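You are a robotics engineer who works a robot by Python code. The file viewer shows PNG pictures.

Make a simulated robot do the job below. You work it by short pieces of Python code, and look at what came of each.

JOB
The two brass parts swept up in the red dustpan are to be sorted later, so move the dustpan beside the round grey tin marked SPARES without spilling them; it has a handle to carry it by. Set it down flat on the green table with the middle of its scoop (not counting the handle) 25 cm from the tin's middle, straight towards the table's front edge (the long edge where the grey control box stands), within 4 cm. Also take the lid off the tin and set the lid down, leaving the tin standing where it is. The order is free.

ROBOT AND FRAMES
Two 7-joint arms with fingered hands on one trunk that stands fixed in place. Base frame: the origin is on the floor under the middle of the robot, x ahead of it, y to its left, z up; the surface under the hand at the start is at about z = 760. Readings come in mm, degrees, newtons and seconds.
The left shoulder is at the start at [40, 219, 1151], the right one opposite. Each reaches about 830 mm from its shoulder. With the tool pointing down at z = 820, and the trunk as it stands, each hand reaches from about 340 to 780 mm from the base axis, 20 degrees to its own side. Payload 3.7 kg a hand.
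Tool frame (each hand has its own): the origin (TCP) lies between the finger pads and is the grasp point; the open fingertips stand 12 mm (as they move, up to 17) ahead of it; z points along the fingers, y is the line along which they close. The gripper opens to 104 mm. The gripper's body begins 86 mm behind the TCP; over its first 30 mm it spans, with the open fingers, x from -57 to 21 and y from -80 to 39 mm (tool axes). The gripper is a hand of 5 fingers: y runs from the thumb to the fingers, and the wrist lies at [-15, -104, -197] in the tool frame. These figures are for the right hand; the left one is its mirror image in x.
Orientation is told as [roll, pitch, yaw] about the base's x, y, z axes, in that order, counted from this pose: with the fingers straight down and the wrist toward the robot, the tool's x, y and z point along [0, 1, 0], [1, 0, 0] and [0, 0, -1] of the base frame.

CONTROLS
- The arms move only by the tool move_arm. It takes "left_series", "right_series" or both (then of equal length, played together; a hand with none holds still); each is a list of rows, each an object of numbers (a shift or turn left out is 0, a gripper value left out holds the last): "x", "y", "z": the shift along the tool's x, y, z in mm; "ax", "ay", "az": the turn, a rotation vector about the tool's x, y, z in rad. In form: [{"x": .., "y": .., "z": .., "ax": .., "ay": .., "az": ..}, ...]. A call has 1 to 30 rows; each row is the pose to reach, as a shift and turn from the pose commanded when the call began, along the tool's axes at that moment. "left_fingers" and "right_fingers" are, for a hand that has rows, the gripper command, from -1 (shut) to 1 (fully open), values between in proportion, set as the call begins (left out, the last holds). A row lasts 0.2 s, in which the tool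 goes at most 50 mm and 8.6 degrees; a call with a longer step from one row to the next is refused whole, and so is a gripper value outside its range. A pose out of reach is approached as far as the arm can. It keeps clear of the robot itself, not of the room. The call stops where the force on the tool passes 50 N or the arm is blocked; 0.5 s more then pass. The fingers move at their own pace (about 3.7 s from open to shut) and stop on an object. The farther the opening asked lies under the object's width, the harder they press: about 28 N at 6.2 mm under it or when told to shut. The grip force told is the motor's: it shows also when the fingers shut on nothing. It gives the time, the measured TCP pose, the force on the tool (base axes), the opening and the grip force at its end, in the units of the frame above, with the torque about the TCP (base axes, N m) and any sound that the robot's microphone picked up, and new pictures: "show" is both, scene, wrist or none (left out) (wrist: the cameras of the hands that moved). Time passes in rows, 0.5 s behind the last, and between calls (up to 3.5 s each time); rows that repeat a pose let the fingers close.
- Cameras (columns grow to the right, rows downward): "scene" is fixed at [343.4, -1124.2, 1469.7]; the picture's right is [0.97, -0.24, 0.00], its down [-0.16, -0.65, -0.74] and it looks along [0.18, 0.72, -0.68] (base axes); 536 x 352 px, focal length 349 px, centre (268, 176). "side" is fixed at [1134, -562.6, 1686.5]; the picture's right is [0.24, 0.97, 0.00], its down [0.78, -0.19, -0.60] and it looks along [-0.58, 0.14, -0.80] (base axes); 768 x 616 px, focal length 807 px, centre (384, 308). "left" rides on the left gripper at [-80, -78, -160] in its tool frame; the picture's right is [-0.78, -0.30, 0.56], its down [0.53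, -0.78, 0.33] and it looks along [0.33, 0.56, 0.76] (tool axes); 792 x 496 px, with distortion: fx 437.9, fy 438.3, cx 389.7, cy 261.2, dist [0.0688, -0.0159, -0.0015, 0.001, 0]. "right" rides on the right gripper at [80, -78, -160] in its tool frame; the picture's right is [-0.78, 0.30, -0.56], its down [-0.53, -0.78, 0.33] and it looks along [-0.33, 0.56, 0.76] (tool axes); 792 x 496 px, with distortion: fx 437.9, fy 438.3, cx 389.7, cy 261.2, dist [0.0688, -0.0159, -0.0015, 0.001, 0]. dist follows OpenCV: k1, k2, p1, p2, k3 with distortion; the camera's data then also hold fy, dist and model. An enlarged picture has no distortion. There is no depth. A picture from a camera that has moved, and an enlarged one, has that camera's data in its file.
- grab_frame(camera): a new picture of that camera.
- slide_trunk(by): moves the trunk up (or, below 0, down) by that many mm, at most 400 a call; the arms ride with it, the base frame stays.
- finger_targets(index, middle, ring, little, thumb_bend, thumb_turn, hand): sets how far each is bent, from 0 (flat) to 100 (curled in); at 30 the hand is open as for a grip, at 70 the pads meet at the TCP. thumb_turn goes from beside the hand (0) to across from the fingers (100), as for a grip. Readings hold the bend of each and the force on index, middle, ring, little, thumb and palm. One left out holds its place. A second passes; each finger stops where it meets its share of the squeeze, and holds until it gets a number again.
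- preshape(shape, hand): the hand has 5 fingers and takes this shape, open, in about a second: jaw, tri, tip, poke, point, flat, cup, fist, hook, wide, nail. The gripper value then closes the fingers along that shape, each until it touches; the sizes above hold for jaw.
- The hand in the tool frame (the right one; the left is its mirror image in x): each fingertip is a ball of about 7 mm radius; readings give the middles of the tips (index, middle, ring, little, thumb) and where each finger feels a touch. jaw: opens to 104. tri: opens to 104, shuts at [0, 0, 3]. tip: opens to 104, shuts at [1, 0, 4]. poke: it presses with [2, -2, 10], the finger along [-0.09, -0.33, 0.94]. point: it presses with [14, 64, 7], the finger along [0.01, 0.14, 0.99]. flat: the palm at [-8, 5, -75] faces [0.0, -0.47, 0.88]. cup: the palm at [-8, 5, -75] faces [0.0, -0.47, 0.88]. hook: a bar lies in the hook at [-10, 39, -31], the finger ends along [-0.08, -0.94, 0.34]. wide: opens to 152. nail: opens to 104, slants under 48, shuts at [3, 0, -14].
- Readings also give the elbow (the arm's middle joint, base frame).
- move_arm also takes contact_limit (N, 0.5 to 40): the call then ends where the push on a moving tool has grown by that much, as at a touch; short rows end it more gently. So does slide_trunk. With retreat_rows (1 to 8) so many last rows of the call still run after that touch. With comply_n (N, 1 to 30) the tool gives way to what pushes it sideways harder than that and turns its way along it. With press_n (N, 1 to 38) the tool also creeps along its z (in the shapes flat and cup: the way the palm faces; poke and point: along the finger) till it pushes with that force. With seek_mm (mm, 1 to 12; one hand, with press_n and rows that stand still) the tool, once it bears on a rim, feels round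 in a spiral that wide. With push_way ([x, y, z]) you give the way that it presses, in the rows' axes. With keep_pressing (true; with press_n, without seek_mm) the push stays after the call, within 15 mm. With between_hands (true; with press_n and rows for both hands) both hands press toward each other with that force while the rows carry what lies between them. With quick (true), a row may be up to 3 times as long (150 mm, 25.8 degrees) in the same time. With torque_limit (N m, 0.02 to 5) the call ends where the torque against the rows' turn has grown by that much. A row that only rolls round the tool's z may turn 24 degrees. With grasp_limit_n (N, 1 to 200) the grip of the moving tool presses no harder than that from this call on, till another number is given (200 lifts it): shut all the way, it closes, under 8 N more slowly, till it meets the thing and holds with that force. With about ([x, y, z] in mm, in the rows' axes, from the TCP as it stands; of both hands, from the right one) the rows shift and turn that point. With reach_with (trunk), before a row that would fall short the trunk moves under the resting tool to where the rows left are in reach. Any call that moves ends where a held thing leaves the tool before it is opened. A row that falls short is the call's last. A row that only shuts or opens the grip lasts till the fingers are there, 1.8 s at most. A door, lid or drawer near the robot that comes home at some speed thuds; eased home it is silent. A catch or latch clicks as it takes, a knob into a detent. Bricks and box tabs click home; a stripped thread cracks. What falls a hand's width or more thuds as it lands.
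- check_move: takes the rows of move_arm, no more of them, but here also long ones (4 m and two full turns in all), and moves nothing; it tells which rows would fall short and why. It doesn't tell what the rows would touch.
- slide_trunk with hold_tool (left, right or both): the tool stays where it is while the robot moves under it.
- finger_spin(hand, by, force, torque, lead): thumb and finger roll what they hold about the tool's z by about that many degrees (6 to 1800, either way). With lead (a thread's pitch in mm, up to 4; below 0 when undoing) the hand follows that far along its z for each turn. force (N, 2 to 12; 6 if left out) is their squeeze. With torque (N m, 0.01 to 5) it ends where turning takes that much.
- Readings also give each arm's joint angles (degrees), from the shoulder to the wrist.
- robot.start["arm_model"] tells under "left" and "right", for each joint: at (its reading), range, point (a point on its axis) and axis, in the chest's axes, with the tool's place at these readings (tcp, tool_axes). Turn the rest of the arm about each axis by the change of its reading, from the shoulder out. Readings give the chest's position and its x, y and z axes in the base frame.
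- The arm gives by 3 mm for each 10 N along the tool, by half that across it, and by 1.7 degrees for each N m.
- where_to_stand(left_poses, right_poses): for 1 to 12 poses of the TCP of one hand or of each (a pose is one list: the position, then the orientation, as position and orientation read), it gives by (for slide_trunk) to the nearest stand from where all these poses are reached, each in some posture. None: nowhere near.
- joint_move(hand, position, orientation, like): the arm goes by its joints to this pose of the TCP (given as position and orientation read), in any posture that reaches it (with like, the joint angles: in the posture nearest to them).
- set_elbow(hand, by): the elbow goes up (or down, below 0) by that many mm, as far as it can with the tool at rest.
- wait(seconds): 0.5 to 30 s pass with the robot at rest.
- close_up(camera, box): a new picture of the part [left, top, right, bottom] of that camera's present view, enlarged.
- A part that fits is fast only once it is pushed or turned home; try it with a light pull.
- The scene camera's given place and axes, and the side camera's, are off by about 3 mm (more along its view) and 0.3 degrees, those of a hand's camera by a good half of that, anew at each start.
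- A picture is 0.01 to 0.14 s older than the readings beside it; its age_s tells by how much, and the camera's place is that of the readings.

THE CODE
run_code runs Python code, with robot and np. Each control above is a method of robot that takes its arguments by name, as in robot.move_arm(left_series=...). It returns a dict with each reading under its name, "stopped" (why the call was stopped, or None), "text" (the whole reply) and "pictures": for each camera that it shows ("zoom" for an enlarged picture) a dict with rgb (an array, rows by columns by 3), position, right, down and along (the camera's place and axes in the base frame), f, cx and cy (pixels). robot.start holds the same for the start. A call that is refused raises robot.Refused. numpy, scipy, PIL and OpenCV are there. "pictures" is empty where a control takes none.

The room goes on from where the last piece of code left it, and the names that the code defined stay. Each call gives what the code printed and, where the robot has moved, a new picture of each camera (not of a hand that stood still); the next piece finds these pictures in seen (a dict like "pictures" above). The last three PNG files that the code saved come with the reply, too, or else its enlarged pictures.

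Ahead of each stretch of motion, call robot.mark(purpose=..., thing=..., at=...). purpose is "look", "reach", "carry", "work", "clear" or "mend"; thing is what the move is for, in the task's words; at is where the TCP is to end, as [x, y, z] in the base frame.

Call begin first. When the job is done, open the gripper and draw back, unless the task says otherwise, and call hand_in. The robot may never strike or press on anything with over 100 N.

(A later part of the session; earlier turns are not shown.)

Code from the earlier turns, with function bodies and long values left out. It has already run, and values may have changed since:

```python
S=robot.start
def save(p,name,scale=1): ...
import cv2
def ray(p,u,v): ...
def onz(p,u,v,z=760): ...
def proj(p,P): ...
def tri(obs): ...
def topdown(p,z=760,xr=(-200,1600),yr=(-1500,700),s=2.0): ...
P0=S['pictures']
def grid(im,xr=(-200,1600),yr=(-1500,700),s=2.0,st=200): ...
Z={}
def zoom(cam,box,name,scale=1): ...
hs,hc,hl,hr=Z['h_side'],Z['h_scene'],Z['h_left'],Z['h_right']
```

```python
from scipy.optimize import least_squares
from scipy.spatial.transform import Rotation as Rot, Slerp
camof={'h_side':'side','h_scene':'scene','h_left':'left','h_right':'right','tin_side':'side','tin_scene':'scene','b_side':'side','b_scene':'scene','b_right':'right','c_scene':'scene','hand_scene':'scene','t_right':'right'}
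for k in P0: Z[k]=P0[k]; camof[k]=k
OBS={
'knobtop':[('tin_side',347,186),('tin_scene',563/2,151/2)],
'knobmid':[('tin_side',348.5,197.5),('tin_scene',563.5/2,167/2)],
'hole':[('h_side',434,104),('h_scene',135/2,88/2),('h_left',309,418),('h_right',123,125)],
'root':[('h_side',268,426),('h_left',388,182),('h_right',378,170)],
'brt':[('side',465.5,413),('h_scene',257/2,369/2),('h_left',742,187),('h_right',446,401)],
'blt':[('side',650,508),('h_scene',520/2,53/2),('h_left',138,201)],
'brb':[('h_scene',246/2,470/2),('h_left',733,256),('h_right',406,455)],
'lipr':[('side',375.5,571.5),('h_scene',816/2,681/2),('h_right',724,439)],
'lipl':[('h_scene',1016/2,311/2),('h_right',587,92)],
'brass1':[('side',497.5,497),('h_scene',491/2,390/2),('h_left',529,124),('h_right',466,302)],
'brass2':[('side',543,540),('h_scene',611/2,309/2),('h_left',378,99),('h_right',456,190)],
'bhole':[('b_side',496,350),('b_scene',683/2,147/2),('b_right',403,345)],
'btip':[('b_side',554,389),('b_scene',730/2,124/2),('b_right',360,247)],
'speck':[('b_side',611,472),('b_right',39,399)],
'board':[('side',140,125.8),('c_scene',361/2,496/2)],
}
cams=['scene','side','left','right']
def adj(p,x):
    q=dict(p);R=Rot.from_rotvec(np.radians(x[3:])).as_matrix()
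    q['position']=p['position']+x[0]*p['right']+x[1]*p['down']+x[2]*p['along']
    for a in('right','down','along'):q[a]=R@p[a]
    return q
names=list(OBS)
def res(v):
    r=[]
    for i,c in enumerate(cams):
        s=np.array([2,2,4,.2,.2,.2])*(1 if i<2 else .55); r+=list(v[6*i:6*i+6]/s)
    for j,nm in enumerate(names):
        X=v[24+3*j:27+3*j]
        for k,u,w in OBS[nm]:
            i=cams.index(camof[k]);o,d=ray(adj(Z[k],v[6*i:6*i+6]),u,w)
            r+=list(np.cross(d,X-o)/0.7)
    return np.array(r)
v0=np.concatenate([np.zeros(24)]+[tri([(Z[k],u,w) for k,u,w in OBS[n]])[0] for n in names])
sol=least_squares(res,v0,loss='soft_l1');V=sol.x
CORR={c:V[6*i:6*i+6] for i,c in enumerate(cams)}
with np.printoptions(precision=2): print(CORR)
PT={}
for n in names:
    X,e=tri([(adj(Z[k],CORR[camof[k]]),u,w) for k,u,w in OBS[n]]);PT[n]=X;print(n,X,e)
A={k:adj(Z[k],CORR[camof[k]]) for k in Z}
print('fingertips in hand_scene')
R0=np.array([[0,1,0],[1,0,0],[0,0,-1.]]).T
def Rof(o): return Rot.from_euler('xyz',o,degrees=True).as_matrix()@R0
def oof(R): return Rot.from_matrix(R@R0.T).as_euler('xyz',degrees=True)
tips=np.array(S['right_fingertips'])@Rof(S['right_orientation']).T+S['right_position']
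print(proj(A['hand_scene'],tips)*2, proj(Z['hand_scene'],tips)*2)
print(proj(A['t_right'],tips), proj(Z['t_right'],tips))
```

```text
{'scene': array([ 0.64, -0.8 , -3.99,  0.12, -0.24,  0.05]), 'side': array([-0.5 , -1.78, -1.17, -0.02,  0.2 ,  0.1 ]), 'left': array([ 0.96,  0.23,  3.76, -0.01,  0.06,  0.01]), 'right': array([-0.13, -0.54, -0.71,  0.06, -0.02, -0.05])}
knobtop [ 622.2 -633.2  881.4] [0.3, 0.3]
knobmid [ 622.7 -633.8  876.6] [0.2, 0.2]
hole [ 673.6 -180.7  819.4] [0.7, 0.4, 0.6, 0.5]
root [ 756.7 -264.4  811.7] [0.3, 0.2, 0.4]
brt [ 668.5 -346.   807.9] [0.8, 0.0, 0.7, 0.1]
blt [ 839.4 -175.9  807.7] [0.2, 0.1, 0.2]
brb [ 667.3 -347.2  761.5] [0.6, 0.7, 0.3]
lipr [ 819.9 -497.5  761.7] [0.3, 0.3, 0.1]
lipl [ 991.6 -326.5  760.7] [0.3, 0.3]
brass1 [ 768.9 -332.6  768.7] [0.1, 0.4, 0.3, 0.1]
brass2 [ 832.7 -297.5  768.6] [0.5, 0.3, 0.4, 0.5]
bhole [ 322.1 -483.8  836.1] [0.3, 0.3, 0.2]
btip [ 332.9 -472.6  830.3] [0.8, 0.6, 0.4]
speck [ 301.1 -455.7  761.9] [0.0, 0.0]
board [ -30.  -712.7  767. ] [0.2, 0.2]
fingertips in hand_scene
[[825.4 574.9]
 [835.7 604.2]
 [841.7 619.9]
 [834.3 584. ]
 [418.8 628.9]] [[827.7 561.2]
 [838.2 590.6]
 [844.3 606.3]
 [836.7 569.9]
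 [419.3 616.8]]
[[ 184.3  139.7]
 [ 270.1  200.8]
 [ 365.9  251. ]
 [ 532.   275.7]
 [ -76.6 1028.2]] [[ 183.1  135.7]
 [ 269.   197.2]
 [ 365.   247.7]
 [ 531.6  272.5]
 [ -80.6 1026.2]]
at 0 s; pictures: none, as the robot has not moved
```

```python
tipX=tri([(A['h_side'],449,79),(A['h_scene'],104/2,95/2),(A['h_left'],306,453),(A['h_right'],85,131)]);print('handle tip',tipX)
Bw=(PT['brt']+PT['blt'])/2; Lp=(PT['lipr']+PT['lipl'])/2
dv=Lp-Bw;dv[2]=0;depth=np.linalg.norm(dv);dv/=depth;up=np.array([0,0,1.]);nv=np.cross(up,dv)
print('back',Bw,'depth',depth,'heading',np.degrees(np.arctan2(dv[1],dv[0])))
for k,X in [('tip',tipX[0]),('hole',PT['hole']),('root',PT['root'])]: print(k,(X-Bw)@dv,(X-Bw)@nv,X[2])
# handle silhouettes -> cross-sections
def redmask(im):
    im=im.astype(float);return (im[...,0]-im[...,1])
from scipy.ndimage import map_coordinates
for s in [20,26,35,50,70,90,110]:
    lines=[]
    C=np.array([Bw[0],Bw[1],803+s*0.07])-s*dv
    for k in ['h_side','h_scene','h_left','h_right']:
        p=A[k];m=redmask(p['rgb']);view=C-p['position'];w=np.cross(view,dv);w/=np.linalg.norm(w)
        for sg in(1,-1):
            ts=np.arange(0,18,0.05);uv=proj(p,C+sg*ts[:,None]*w)
            val=map_coordinates(m,[uv[:,1]-.5,uv[:,0]-.5],order=1)
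            i=np.argmax(val<0)
            if val[i]<0 and ts[i]<15: lines.append((sg*w@nv,sg*w[2],ts[i]))
    L=np.array(lines)
    if len(L)>=5:
        r=least_squares(lambda q:q[0]*L[:,0]+q[1]*L[:,1]+np.hypot(q[2]*L[:,0],q[3]*L[:,1])-L[:,2],[0,0,11,9])
        print(s,len(L),'n off %.1f z %.1f half-w %.1f half-h %.1f'%(r.x[0],C[2]+r.x[1],r.x[2],r.x[3]),np.abs(r.fun).max().round(2))
    else: print(s,L.round(2).tolist())
# tin
K=PT['knobmid']
def circ(c,r,z): 
    t=np.linspace(0,2*np.pi,100);return np.stack([c[0]+r*np.cos(t),c[1]+r*np.sin(t),np.full(100,z)],-1)
def overlay(p,curves,name,sc=1):
    im=cv2.resize(p['rgb'],None,fx=sc,fy=sc,interpolation=cv2.INTER_CUBIC)
    for c in curves:
        uv=(proj(p,c)*sc)
        if len(uv)==1: cv2.circle(im,tuple(int(x) for x in uv[0]),3,(255,255,0),-1)
        else: cv2.polylines(im,[uv.round().astype(np.int32)],False,(255,255,0),1)
    save(im,name)
cs=[circ(K,56,761),circ(K,59,848),circ(K,59,835),circ(K,11,876.6),circ(K,6,861)]
overlay(A['tin_side'],cs,'o1.png');overlay(A['tin_scene'],cs,'o2.png',2)
```

```text
handle tip (array([ 663.7, -171.4,  813.1]), [0.8, 0.9, 0.5, 0.4])
back [ 754.  -261.   807.8] depth 214.10479316824507 heading -44.85840957071434
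tip -127.12041354123812 -0.17168739009881714 813.0876856195064
hole -113.57079603447599 0.17191717307012946 819.4324716888094
root 4.358590939362343 -0.5092279872531659 811.6654204250873
20 [[-1.0, 0.06, 12.3], [1.0, -0.06, 10.8], [-0.59, -0.8, 11.55], [0.59, 0.8, 11.6]]
26 6 n off -0.7 z 805.2 half-w 11.7 half-h 11.8 0.47
35 7 n off -0.3 z 806.1 half-w 12.2 half-h 12.2 0.92
50 8 n off -0.2 z 807.2 half-w 12.1 half-h 11.0 0.84
70 8 n off -0.2 z 808.9 half-w 11.8 half-h 12.5 0.85
90 8 n off -0.1 z 810.7 half-w 11.3 half-h 11.6 0.8
110 8 n off 0.0 z 812.1 half-w 10.7 half-h 9.9 0.84
at 0 s; pictures: o1.png, o2.png
```

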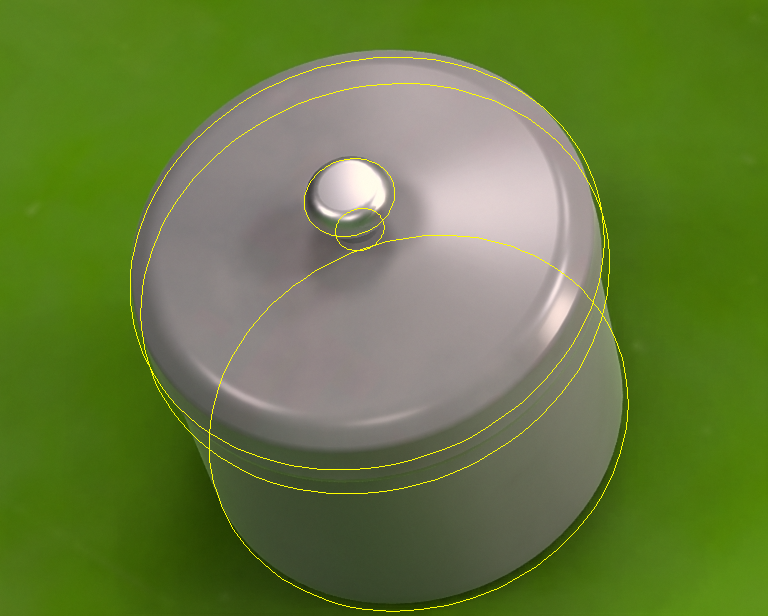

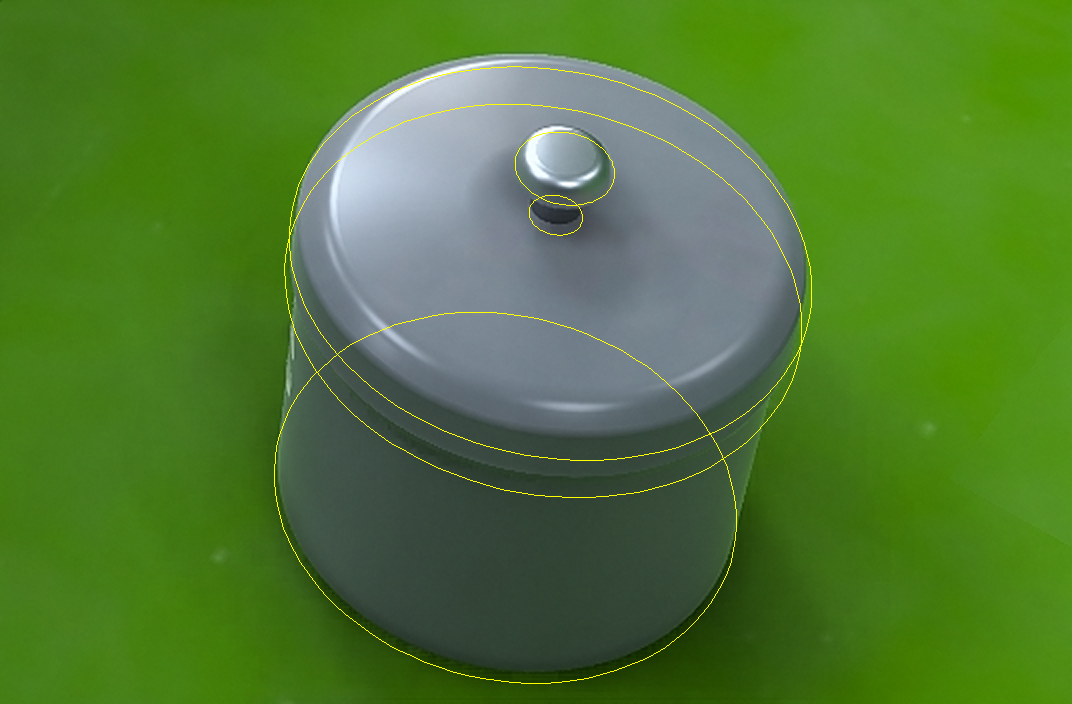

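```python
last=S
cur={'p':np.array(S['right_position'],float),'R':Rof(S['right_orientation'])}
def rows_to(poses,p0=None,Rr=None):
    p0=cur['p'] if p0 is None else p0;Rr=cur['R'] if Rr is None else Rr
    out=[]
    for p,R in poses:
        s=Rr.T@(np.array(p)-p0);a=Rot.from_matrix(Rr.T@R).as_rotvec()
        out.append(dict(x=float(s[0]),y=float(s[1]),z=float(s[2]),ax=float(a[0]),ay=float(a[1]),az=float(a[2])))
    return out
def Rz(a): return Rot.from_euler('z',a,degrees=True).as_matrix()
def Rpan(a,th=0):
    a=np.radians(a);z=dv*np.sin(a)-up*np.cos(a);y=nv
    return Rz(th)@np.stack([np.cross(y,z),y,z],1)
def Rlid(yaw,t,a=0): return Rz(yaw)@R0@Rot.from_euler('x',-t,degrees=True).as_matrix()@Rot.from_euler('y',a,degrees=True).as_matrix()
e1=onz(A['side'],82.5,0.5,761);e2=onz(A['side'],767.5,276.5,761);ed=(e2-e1)/np.linalg.norm(e2-e1);front=np.cross(up,ed);print(ed*1000,front*1000)
TIN=np.array([622.5,-633.6,761]);TGT=TIN+250*front;print('target',TGT)
C0=(Bw+Lp)/2;C0[2]=761
G=Bw-26*dv;G[2]=805.2
for a in [45,60]:
    th=-30;Cn=TGT+13*(Rz(th)@nv);Gn=Cn+Rz(th)@(G-C0)
    print(a,G,oof(Rpan(a)),Gn,oof(Rpan(a,th)))
    r=robot.check_move(right_series=rows_to([(G+[0,0,50],Rpan(a)),(G,Rpan(a)),(G+[0,0,30],Rpan(a+8)),(Gn+[0,0,20],Rpan(a+8,th)),(Gn,Rpan(a,th)),(Gn+[0,0,70],Rpan(a,th)),(K+[0,0,60],Rlid(-35,12)),(K,Rlid(-35,12))]))
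    print(r['text'])
for t in [0,5,10,15,20]:
    print(t,robot.check_move(right_series=rows_to([(K+[0,0,50],Rlid(-35,t)),(K,Rlid(-35,t))]))['text'])
    print(robot.where_to_stand(right_poses=[list(K)+list(oof(Rlid(-35,t)))])['text'])
```

```text
[711.4 702.8  -0. ] [-702.8  711.4    0. ]
target [ 446.8 -455.8  761. ]
45 [ 735.5 -242.6  805.2] [-45.    0.   45.1] [ 424.6 -323.9  805.2] [-45.    0.   15.1]
every row is in reach
right fingertips at the last pose, as now bent (base frame): [[672.0, -659.0, 886.0], [664.0, -674.0, 886.0], [653.0, -687.0, 889.0], [640.0, -696.0, 908.0], [575.0, -598.0, 863.0]]
60 [ 735.5 -242.6  805.2] [-60.    0.   45.1] [ 424.6 -323.9  805.2] [-60.    0.   15.1]
every row is in reach
right fingertips at the last pose, as now bent (base frame): [[672.0, -659.0, 886.0], [664.0, -674.0, 886.0], [653.0, -687.0, 889.0], [640.0, -696.0, 908.0], [575.0, -598.0, 863.0]]
0 every row is in reach
right fingertips at the last pose, as now bent (base frame): [[673.0, -659.0, 874.0], [664.0, -674.0, 873.0], [654.0, -688.0, 877.0], [644.0, -699.0, 896.0], [574.0, -597.0, 875.0]]
by: None
5 every row is in reach
right fingertips at the last pose, as now bent (base frame): [[673.0, -659.0, 879.0], [664.0, -674.0, 878.0], [654.0, -688.0, 882.0], [642.0, -698.0, 901.0], [574.0, -597.0, 870.0]]
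by: None
10 every row is in reach
right fingertips at the last pose, as now bent (base frame): [[673.0, -659.0, 884.0], [664.0, -674.0, 883.0], [653.0, -687.0, 887.0], [640.0, -697.0, 906.0], [575.0, -598.0, 865.0]]
by: -100.0
15 every row is in reach
right fingertips at the last pose, as now bent (base frame): [[672.0, -659.0, 889.0], [663.0, -673.0, 889.0], [653.0, -687.0, 892.0], [638.0, -695.0, 910.0], [576.0, -599.0, 860.0]]
by: -100.0
20 every row is in reach
right fingertips at the last pose, as now bent (base frame): [[671.0, -658.0, 894.0], [662.0, -673.0, 894.0], [651.0, -686.0, 897.0], [636.0, -693.0, 914.0], [577.0, -600.0, 855.0]]
by: -100.0
at 0 s; pictures: scene, side
```

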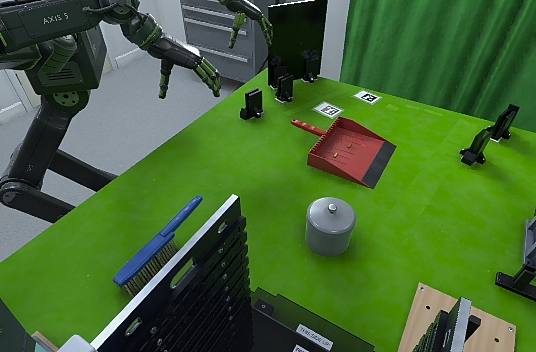

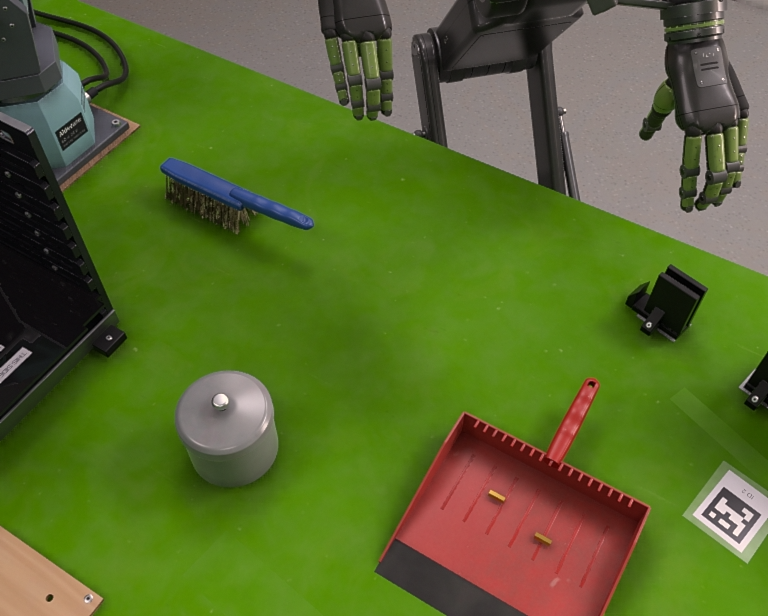

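```python
Rr=Rof(S['right_orientation']);pr=np.array(S['right_position'])
def toolplane(p,u,v,x,Rr=Rr,pr=pr):
    o,d=ray(p,u,v);o=Rr.T@(o-pr);d=Rr.T@d;return o+d*(x-o[0])/d[0]
for nm,u,v,x in [('thumbIP',433,569,-9),('thumbMCP',445,440,0),('ringMCP',705,368,-30),('ringPIP',812,497,-36),('midPIP',842,468,-18),('litMCP',672,398,-48),('litPIP',752,512,-53),('litDIP',798,563,-51)]:
    print(nm,toolplane(A['hand_scene'],u/2,v/2,x))
zoom('side',[610,0,768,220],'lh_side');zoom('scene',[200,0,290,58],'lh_scene',2)
```

```text
thumbIP [ -9.  -51.6 -20.1]
thumbMCP [  0.  -41.8 -53.2]
ringMCP [-30.   29.6 -79.4]
ringPIP [-36.   53.5 -42.6]
midPIP [-18.   64.1 -41.4]
litMCP [-48.   19.3 -80.1]
litPIP [-53.   35.9 -48.6]
litDIP [-51.   46.6 -31.3]
lh_side (616, 768, 3) 2259.2
lh_scene (352, 536, 3) 2080.7
at 0 s; pictures: lh_side.png, lh_scene.png
```

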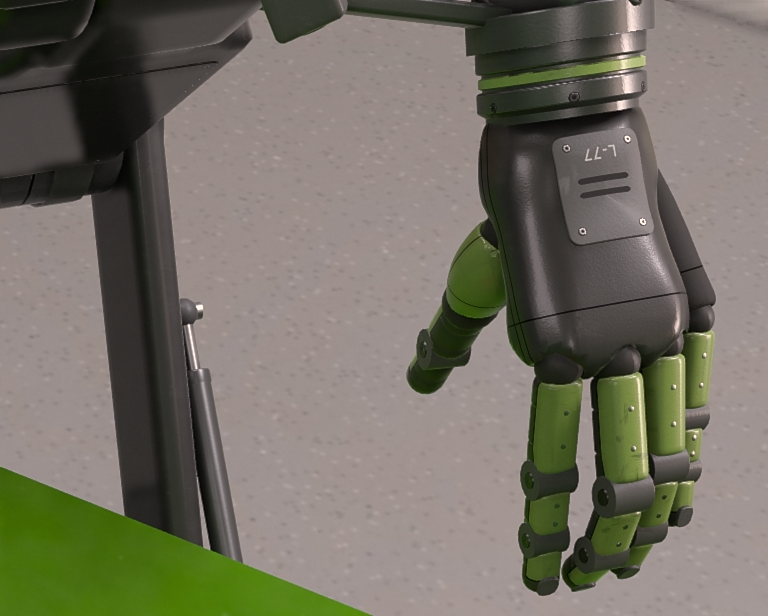

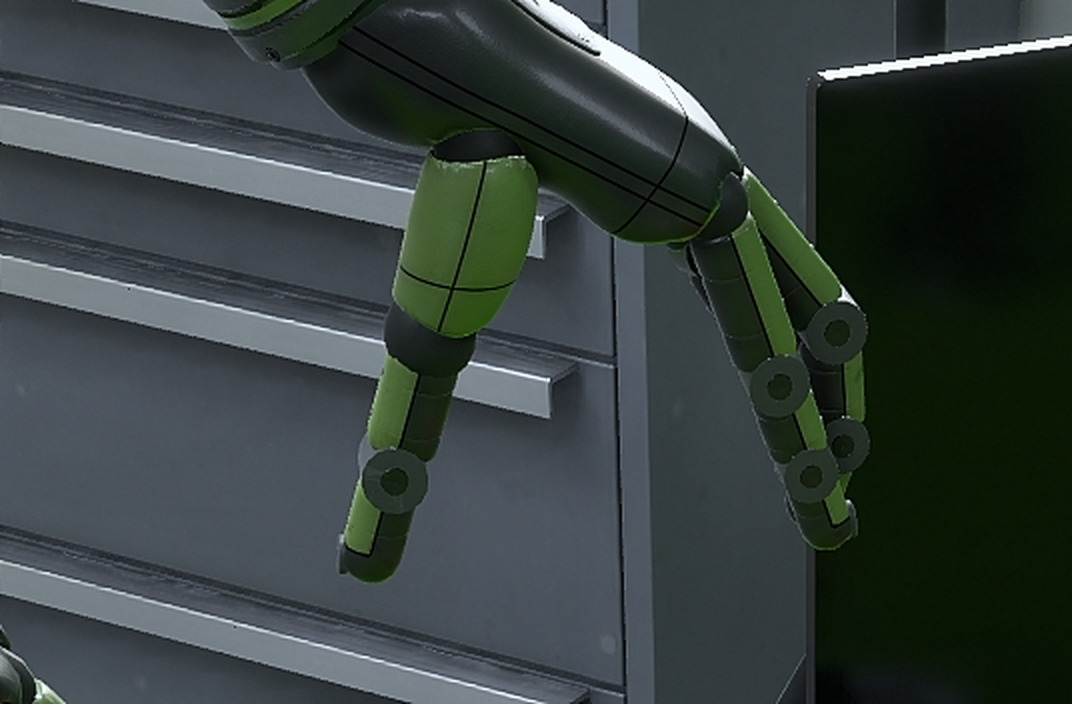

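```python
Rl=Rof(S['left_orientation']);pl=np.array(S['left_position'])
q=adj(Z['lh_scene'],CORR['scene'])
for nm,u,v,x in [('seam',560,155,-20),('seam',600,175,-21),('seam',655,200,-22),('seam',700,220,-22),('low',560,200,-5),('low',620,238,-8),('low',660,243,-8),('idxMCP',730,205,-14),('idxPIP',779,387,-20),('idxDIP',811,475,-16),('idxtip',828,522,-6),('thumbtip',372,554,0),('thumbbase',478,150,-10)]:
    print(nm,toolplane(q,u/2,v/2,x,Rl,pl))
def smooth(t): return t*t*(3-2*t)
def bez(P,t):
    P=[np.array(x,float) for x in P]
    while len(P)>1: P=[P[i]*(1-t)+P[i+1]*t for i in range(len(P)-1)]
    return P[0]
def path(ctrl,Ra,Rb,n,r0=0,r1=1):
    sl=Slerp([0,1],Rot.from_matrix([Ra,Rb]));out=[]
    for i in range(1,n+1):
        out.append((bez(ctrl,smooth(i/n)),sl(smooth(np.clip((i/n-r0)/(r1-r0),0,1))).as_matrix()))
    return out
def steps(poses):
    pp=[(cur['p'],cur['R'])]+poses
    return max(np.linalg.norm(b[0]-a[0]) for a,b in zip(pp,pp[1:])),max(np.degrees(Rot.from_matrix(a[1].T@b[1]).magnitude()) for a,b in zip(pp,pp[1:]))
def report(r):
    for k in ['stopped','time','right_position','right_orientation','right_wrist_force','right_moment','right_grip_width','right_grip_force','right_shape','right_bend','right_finger forces','right_fingertips','right_joint angles','right_elbow','chest position','left_position']: print(k,r.get(k))
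    for k in r:
        if k not in S: print(k,r[k])
def go(poses,**kw):
    global last
    r=robot.move_arm(right_series=rows_to(poses),**kw);last=r
    if r['stopped'] is None: cur['p'],cur['R']=np.array(poses[-1][0],float),poses[-1][1]
    else: cur['p'],cur['R']=np.array(r['right_position'],float),Rof(r['right_orientation'])
    report(r);print('aim',cur['p'],oof(cur['R']));return r
aG=60;RG=Rpan(aG)
Gc=Bw-23*dv;Gc[2]=805.0;G=Gc-3*RG[:,2]
pre=G+[0,0,45]-12*dv
P1=path([cur['p'],cur['p']+[120,20,-90],pre+[-110,-25,55],pre],cur['R'],RG,17,0,0.95)
print(steps(P1),robot.check_move(right_series=rows_to(P1))['text'])
for p,R in P1[::2]: print(p,'wrist',p+R@[-15,-104,-197],'cam',p+R@[80,-78,-160])
```

```text
seam [-20.  -11.2 -95.2]
seam [-21.   -1.8 -90.4]
seam [-22.   11.2 -84.1]
seam [-22.   22.1 -78.7]
low [ -5.   -8.6 -80.2]
low [ -8.    5.3 -71.3]
low [ -8.   15.2 -69.3]
idxMCP [-14.   31.4 -78.9]
idxPIP [-20.   42.2 -36.8]
idxDIP [-16.   51.5 -12.6]
idxtip [-6.  58.7  3.8]
thumbtip [  0.  -59.2   3.6]
thumbbase [-10.  -29.  -94.6]
(np.float64(44.36781815744721), np.float64(6.815333722772563)) every row is in reach
right fingertips at the last pose, as now bent (base frame): [[767.0, -190.0, 847.0], [775.0, -196.0, 861.0], [778.0, -200.0, 878.0], [770.0, -195.0, 901.0], [686.0, -275.0, 852.0]]
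[ 348.4 -386.4 1077.1] wrist [ 244.  -399.4 1274. ] cam [ 269.3 -304.7 1235.7]
[ 375.1 -380.4 1057.7] wrist [ 264.7 -384.1 1251.7] cam [ 286.1 -291.4 1206.8]
[ 423.5 -364.6 1024.5] wrist [ 301.9 -353.8 1211.5] cam [ 317.3 -266.2 1155.4]
[ 487.2 -337.6  984. ] wrist [ 350.5 -312.  1158.6] cam [ 360.  -233.5 1089.2]
[ 557.5 -304.   942.3] wrist [ 403.9 -267.1 1100.1] cam [ 409.7 -201.5 1018.1]
[ 624.4 -272.1  905.1] wrist [ 455.1 -229.8 1044.4] cam [ 459.9 -178.5  952.7]
[ 678.8 -249.3  876.2] wrist [ 497.6 -206.4  999.4] cam [ 503.4 -167.8  901.7]
[ 714.5 -237.7  857.9] wrist [ 526.6 -196.   971.1] cam [ 533.7 -165.3  870.8]
[ 727.3 -234.5  851.5] wrist [ 538.3 -193.1  963. ] cam [ 545.7 -163.8  862.2]
at 0 s; pictures: scene, side
```

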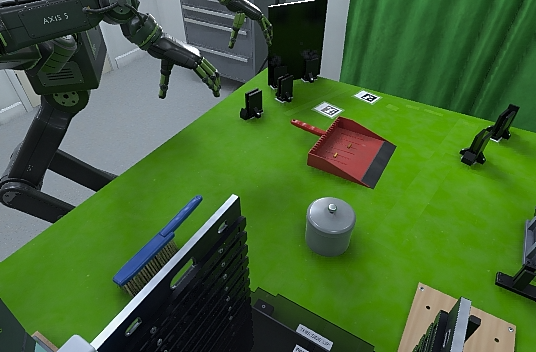

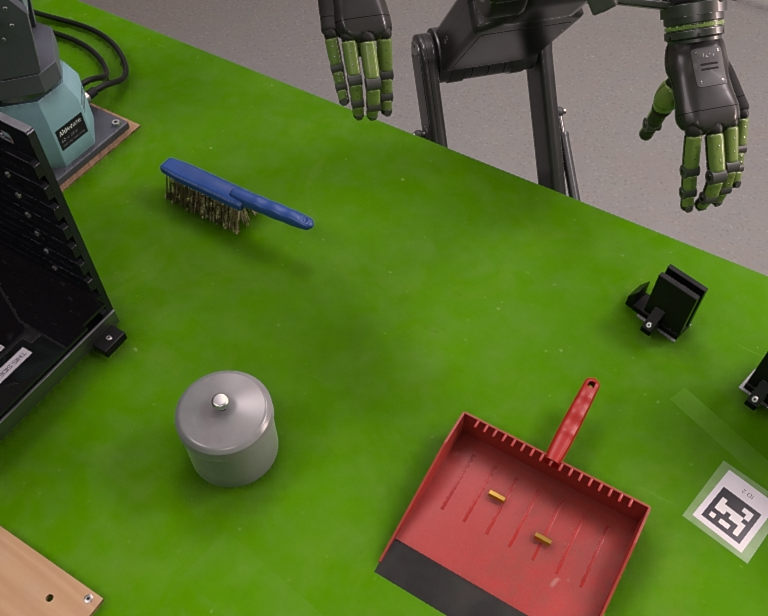

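```python
aG=62;RG=Rpan(aG);G=Gc-3*RG[:,2]
pre=G+[0,0,42]-10*dv
P1=path([cur['p'],cur['p']+[120,5,-100],pre+[-95,-50,45],pre],cur['R'],RG,17,0,0.97)
print(steps(P1))
robot.mark(purpose='reach',thing='handle of the red dustpan',at=[float(x) for x in G])
robot.preshape(shape='tri',hand='right')
r=go(P1,right_fingers=-0.05)
```

```text
(np.float64(45.17994831263437), np.float64(6.827620873874572))
stopped None
time 5.7
right_position [728.2, -233.1, 849.6]
right_orientation [-61.7, -0.2, 45.2]
right_wrist_force [0.0, 0.9, 0.8]
right_moment [-0.01, 0.02, 0.01]
right_grip_width 49.2
right_grip_force 0.0
right_shape tri
right_bend [51.0, 51.0, 95.0, 96.0, 52.0, 100.0]
right_finger forces [0.0, 0.0, 0.0, 0.1, 0.0, 0.0]
right_fingertips [[8.2, 31.6, 3.7], [-8.9, 31.8, 3.8], [-25.3, -7.1, -54.2], [-35.9, -8.0, -62.5], [-0.3, -31.8, 2.3]]
right_joint angles [51.7, 24.5, -56.8, 67.4, -4.3, -41.7, -7.0]
right_elbow [278.5, -335.6, 976.1]
chest position [4.8, -1.4, 1150.9]
left_position [550.1, -86.4, 1054.8]
right joints allow a turn about the tool's z of [80.0, -80.0]
aim [ 728.7 -235.8  848.4] [-62.    0.   45.1]
at 6 s; pictures: scene, right, side
```

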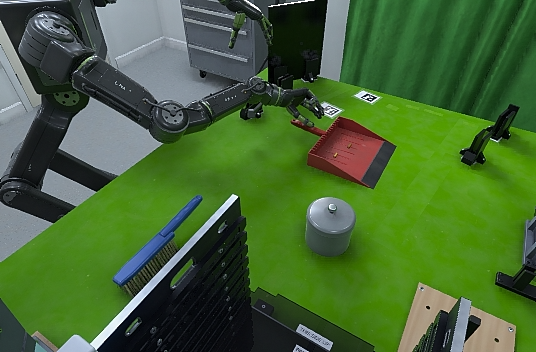

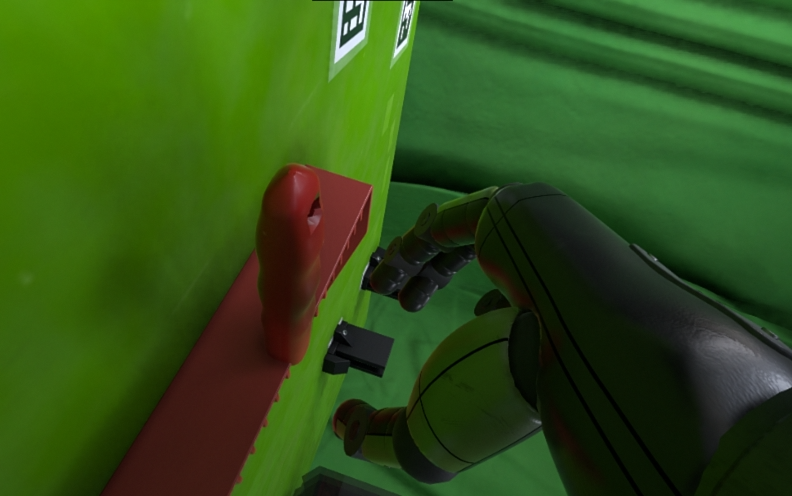

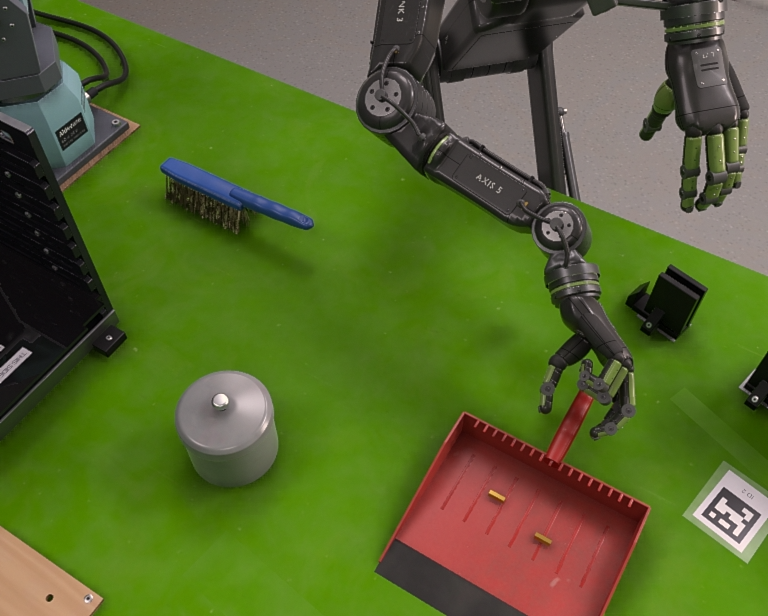

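```python
def tipsW(r=None):
    r=r or last;return np.array(r['right_fingertips'])@Rof(r['right_orientation']).T+r['right_position']
def haxis(s): 
    X=Bw-s*dv;X[2]=803.1+0.083*s;return X
def ring(s,rw=11.7,rh=11):
    t=np.linspace(0,2*np.pi,40);return haxis(s)+np.outer(np.cos(t),nv)*rw+np.outer(np.sin(t),up)*rh
cs=[np.array([PT['brt'],PT['blt']]),ring(23),ring(0)]+[[x] for x in list(tipsW())+[tipX[0],PT['hole']]]
z=zoom('right',[200,130,560,470],'w1');overlay(z,cs,'o1.png',1.5)
z=zoom('side',[500,330,680,480],'s1');overlay(adj(z,CORR['side']),cs,'o2.png',1)
z=zoom('scene',[270,80,370,150],'c1');overlay(adj(z,CORR['scene']),cs,'o3.png',2)
print(robot.grab_frame(camera='right')['text'])
print(Z['w1']['position'], np.array(last['right_position'])+Rof(last['right_orientation'])@(Rr.T@(P0['right']['position']-pr)))
```

```text
w1 (498, 792, 3) 648.8
s1 (616, 768, 3) 3313.4
c1 (352, 536, 3) 1756.8
taken
[ 545.2 -162.3  854.6] [ 546.7 -162.9  854.8]
at 6 s; pictures: o2.png, c1.png, o3.png
```

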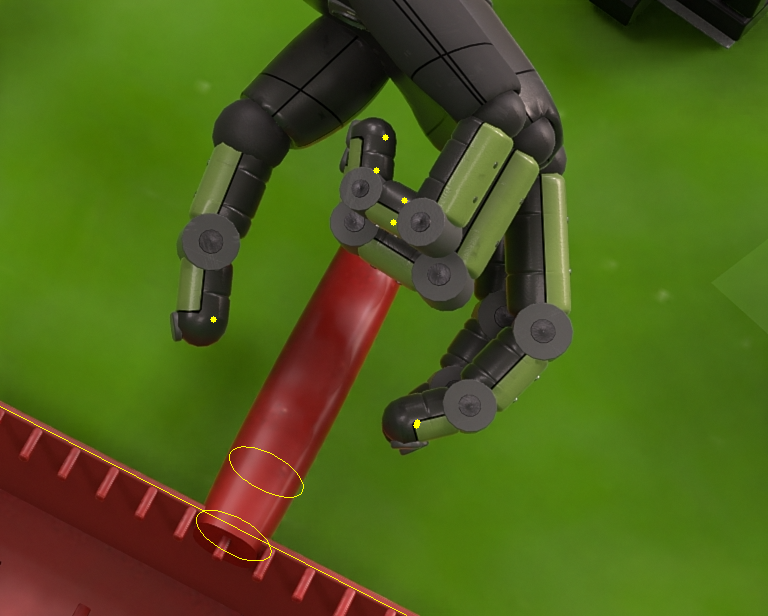

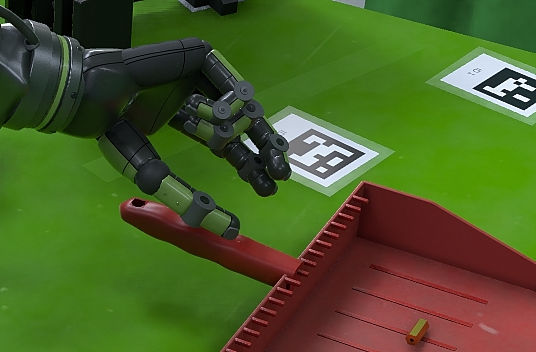

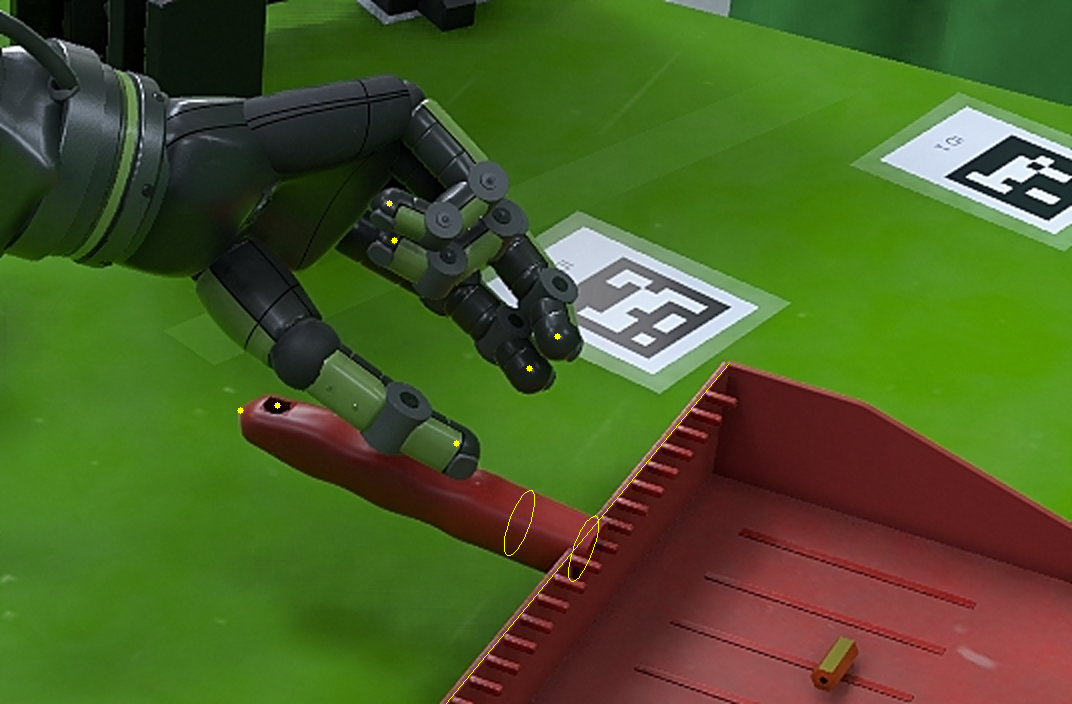

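View /workdir/runs/start0/o1.png

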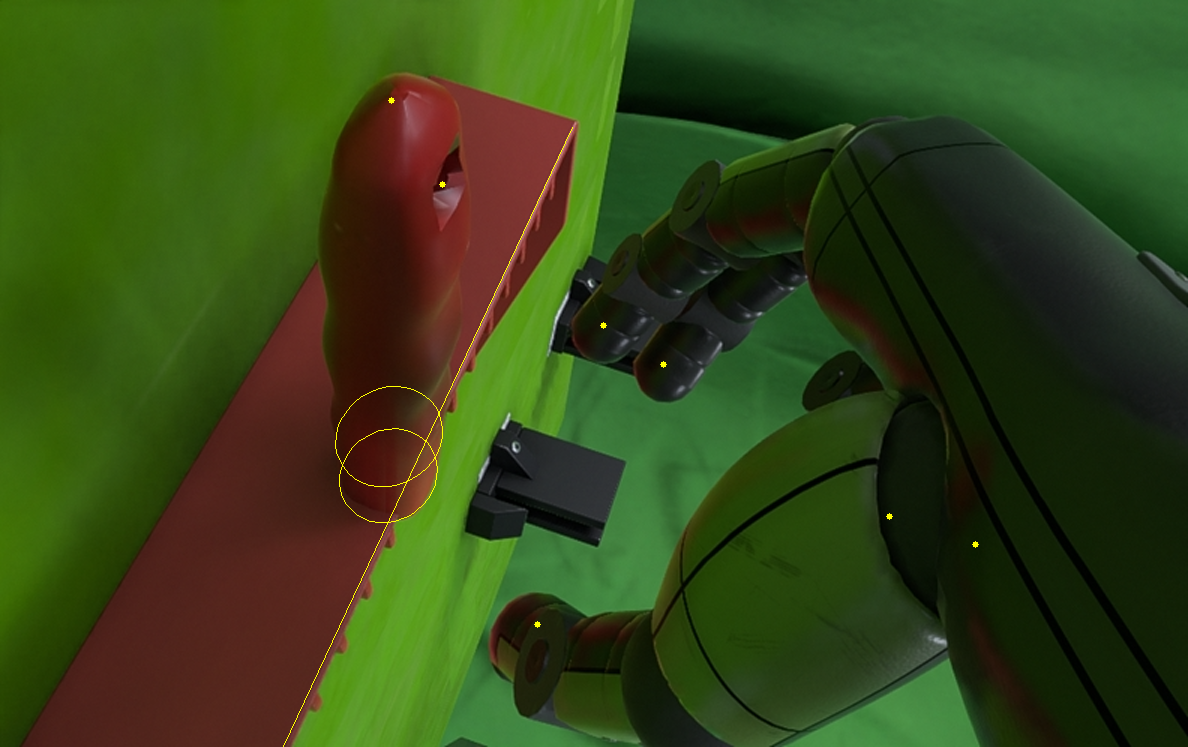

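```python
G=G+[0,0,0.3]
P2=path([cur['p'],G+[0,0,14]-6*dv,G],RG,RG,6)
r=go(P2)
if r['stopped'] is None and max(r['right_finger forces'])<1.0 and abs(r['right_position'][2]-G[2])<3:
    r=go([(G,RG)]*2,right_fingers=-1)
z=zoom('right',[280,150,600,460],'w1',1.5)
z=zoom('side',[480,340,680,500],'s1')
z=zoom('scene',[270,90,370,160],'c1',2)
```

```text
stopped None
time 7.3
right_position [734.1, -239.9, 809.5]
right_orientation [-61.7, 0.0, 45.2]
right_wrist_force [-0.8, -0.7, 0.7]
right_moment [-0.01, 0.01, 0.05]
right_grip_width 49.2
right_grip_force 0.1
right_shape tri
right_bend [51.0, 51.0, 95.0, 96.0, 52.0, 100.0]
right_finger forces [0.1, 0.0, 0.0, 0.0, 0.1, 0.0]
right_fingertips [[8.2, 31.6, 3.7], [-8.9, 31.8, 3.8], [-25.3, -7.1, -54.2], [-35.9, -8.0, -62.5], [-0.3, -31.8, 2.3]]
right_joint angles [49.8, 21.3, -56.0, 58.5, -10.1, -34.7, -3.3]
right_elbow [278.9, -321.0, 963.8]
chest position [4.8, -1.2, 1150.9]
left_position [550.2, -86.3, 1054.8]
right joints allow a turn about the tool's z of [70.0, -70.0]
aim [ 735.8 -242.9  806.7] [-62.    0.   45.1]
stopped None
time 9.8
right_position [734.8, -241.6, 809.8]
right_orientation [-61.6, -0.1, 45.2]
right_wrist_force [-0.1, 0.5, 0.4]
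right_moment [0.04, -0.05, -0.03]
right_grip_width 15.7
right_grip_force 28.2
right_shape tri
right_bend [64.0, 65.0, 100.0, 100.0, 63.0, 100.0]
right_finger forces [14.0, 10.8, 0.0, 0.1, 25.2, 0.0]
right_fingertips [[8.4, 14.9, 3.5], [-10.4, 14.2, 2.7], [-24.2, -6.7, -62.2], [-36.8, -7.3, -68.0], [1.3, -16.0, 2.6]]
right_joint angles [49.7, 21.4, -56.0, 58.5, -10.0, -34.6, -3.3]
right_elbow [278.4, -317.9, 966.3]
chest position [4.7, -1.4, 1150.9]
left_position [550.1, -86.4, 1054.8]
left_mean force [-0.11, -0.08, -0.04]
right_mean force [0.02, 0.02, 0.25]
right_touch [[9.1, 11.8, 4.3], [-8.2, 10.9, 4.2], None, None, [1.1, -11.1, 2.8]]
right joints allow a turn about the tool's z of [70.0, -70.0]
aim [ 735.8 -242.9  806.7] [-62.    0.   45.1]
w1 (498, 792, 3) 711.6
s1 (616, 768, 3) 3098.3
c1 (352, 536, 3) 1756.8
at 10 s; pictures: scene, right, side, w1.png, s1.png, c1.png
```

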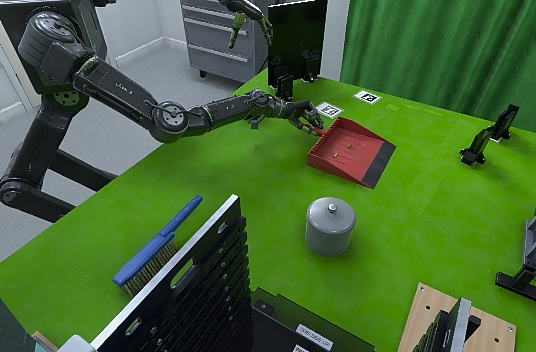

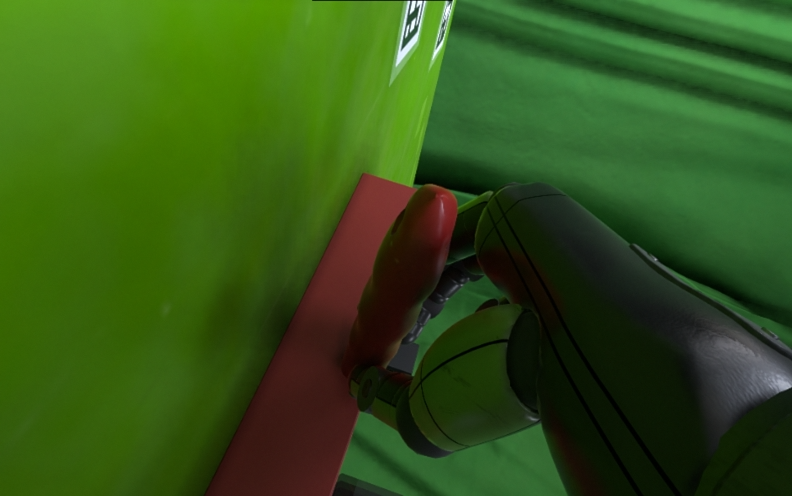

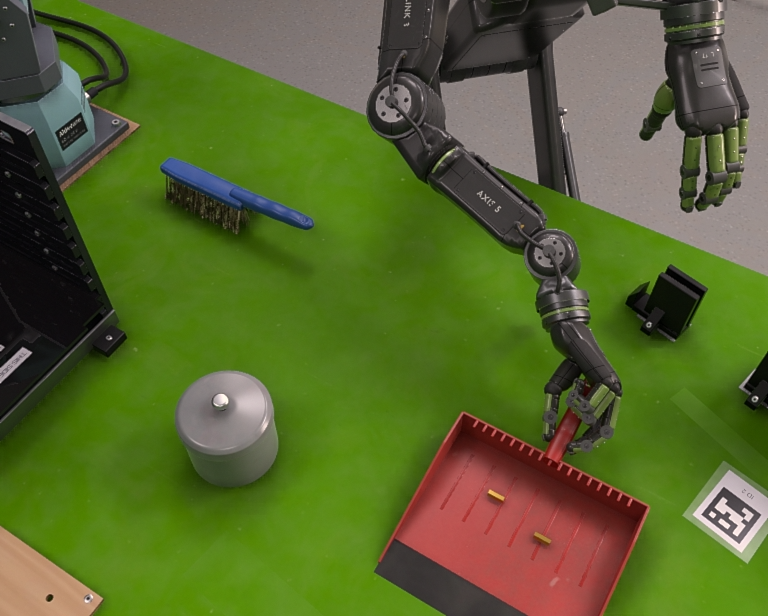

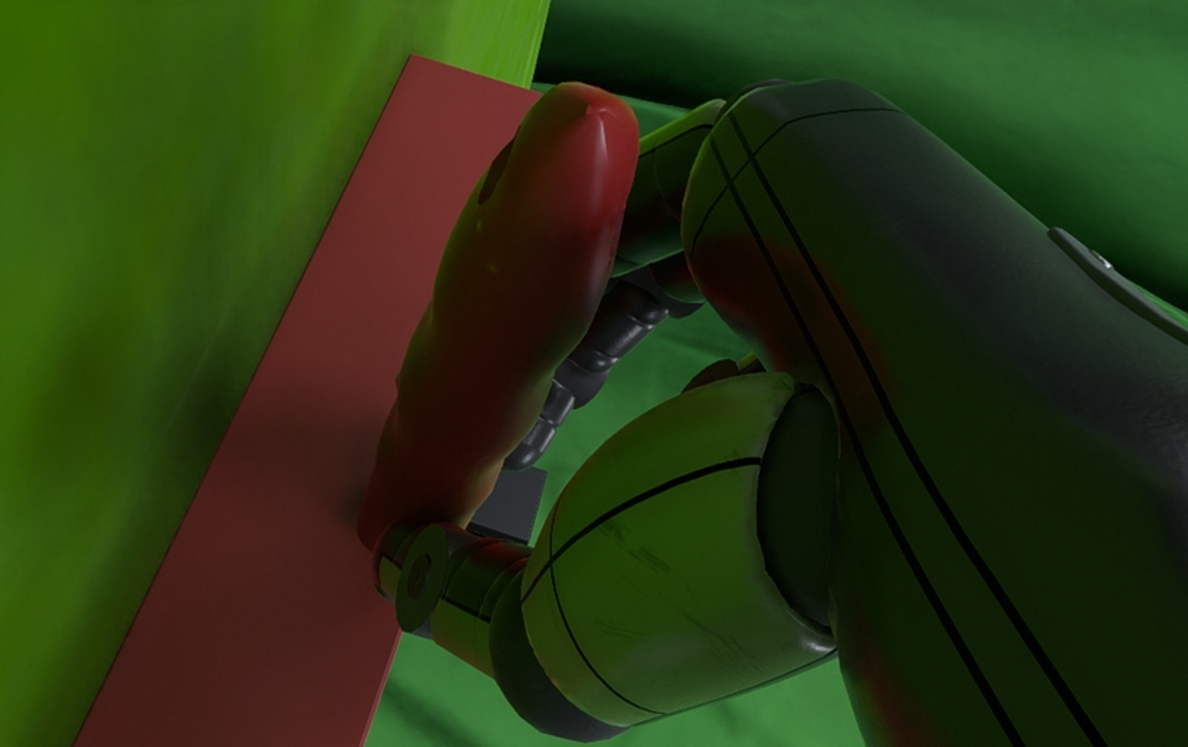

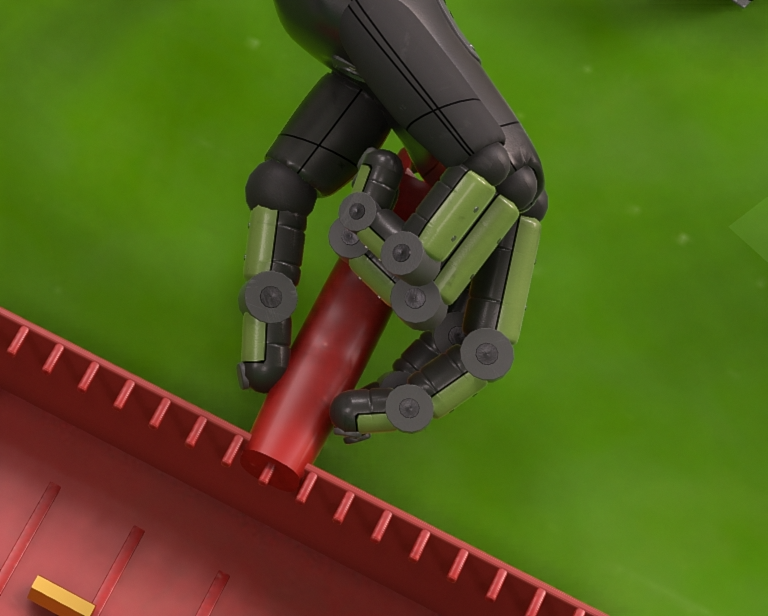

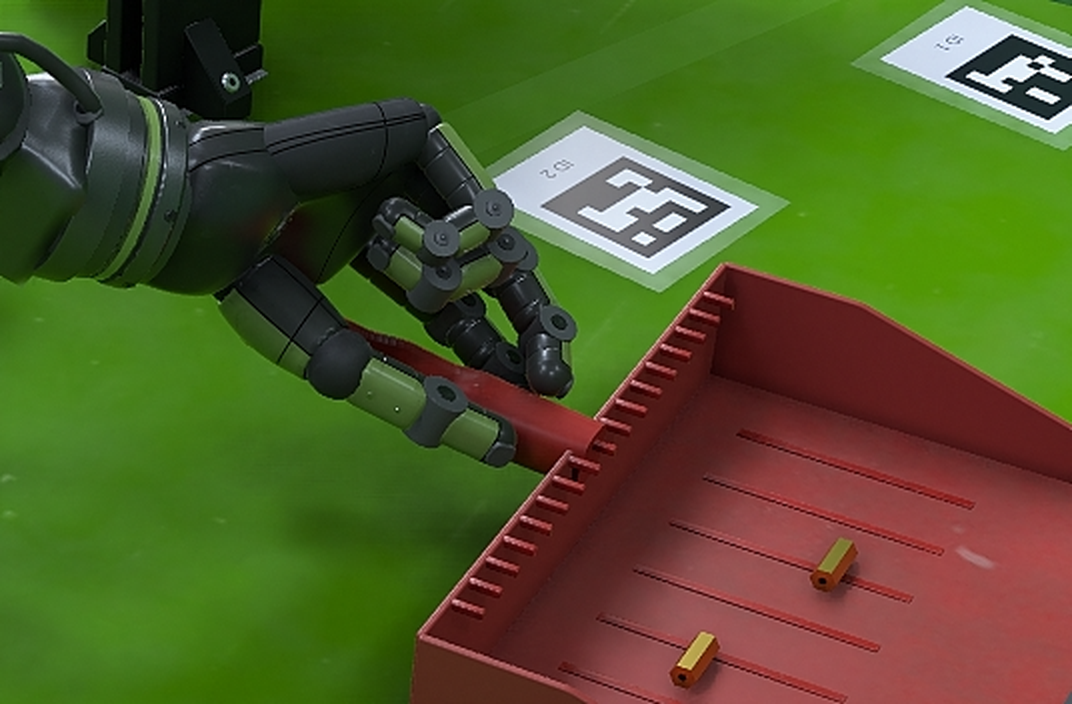

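```python
th=-30;Cn=TGT+13*(Rz(th)@nv);Gn=Cn+Rz(th)@(G-C0)
robot.mark(purpose='carry',thing='red dustpan with the two brass parts',at=[float(x) for x in Gn])
L1=G+[0,0,20]-4*dv
r=go(path([G,G+[0,0,12],L1],RG,Rpan(aG+5),7))
z=zoom('right',[280,150,600,460],'w2',1.5)
z=zoom('side',[350,340,690,616],'s2')
z=zoom('scene',[280,100,410,195],'c2',2)
```

```text
stopped None
time 11.7
right_position [732.7, -239.2, 828.2]
right_orientation [-66.8, -0.2, 45.3]
right_wrist_force [-0.8, 0.1, -2.3]
right_moment [0.14, 0.05, 0.0]
right_grip_width 15.1
right_grip_force 27.8
right_shape tri
right_bend [64.0, 66.0, 100.0, 100.0, 63.0, 100.0]
right_finger forces [15.3, 10.6, 0.0, 0.1, 24.5, 0.4]
right_fingertips [[10.4, 15.4, 4.3], [-10.4, 14.2, 2.7], [-24.8, -4.6, -65.7], [-37.5, -6.0, -70.3], [0.4, -15.1, 1.8]]
right_joint angles [49.3, 22.3, -57.1, 62.4, -16.8, -37.6, -0.1]
right_elbow [271.3, -324.1, 962.9]
chest position [4.0, -1.7, 1150.0]
left_position [550.4, -86.4, 1053.5]
right_touch [[9.2, 10.7, 3.7], [-7.1, 11.3, 7.4], None, None, [0.9, -10.9, 2.6]]
right joints allow a turn about the tool's z of [70.0, -70.0]
aim [ 733.  -240.1  826.7] [-67.    0.   45.1]
w2 (498, 792, 3) 711.6
s2 (616, 768, 3) 1800.8
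c2 (352, 536, 3) 1294.5
at 12 s; pictures: scene, right, side, w2.png, s2.png, c2.png
```

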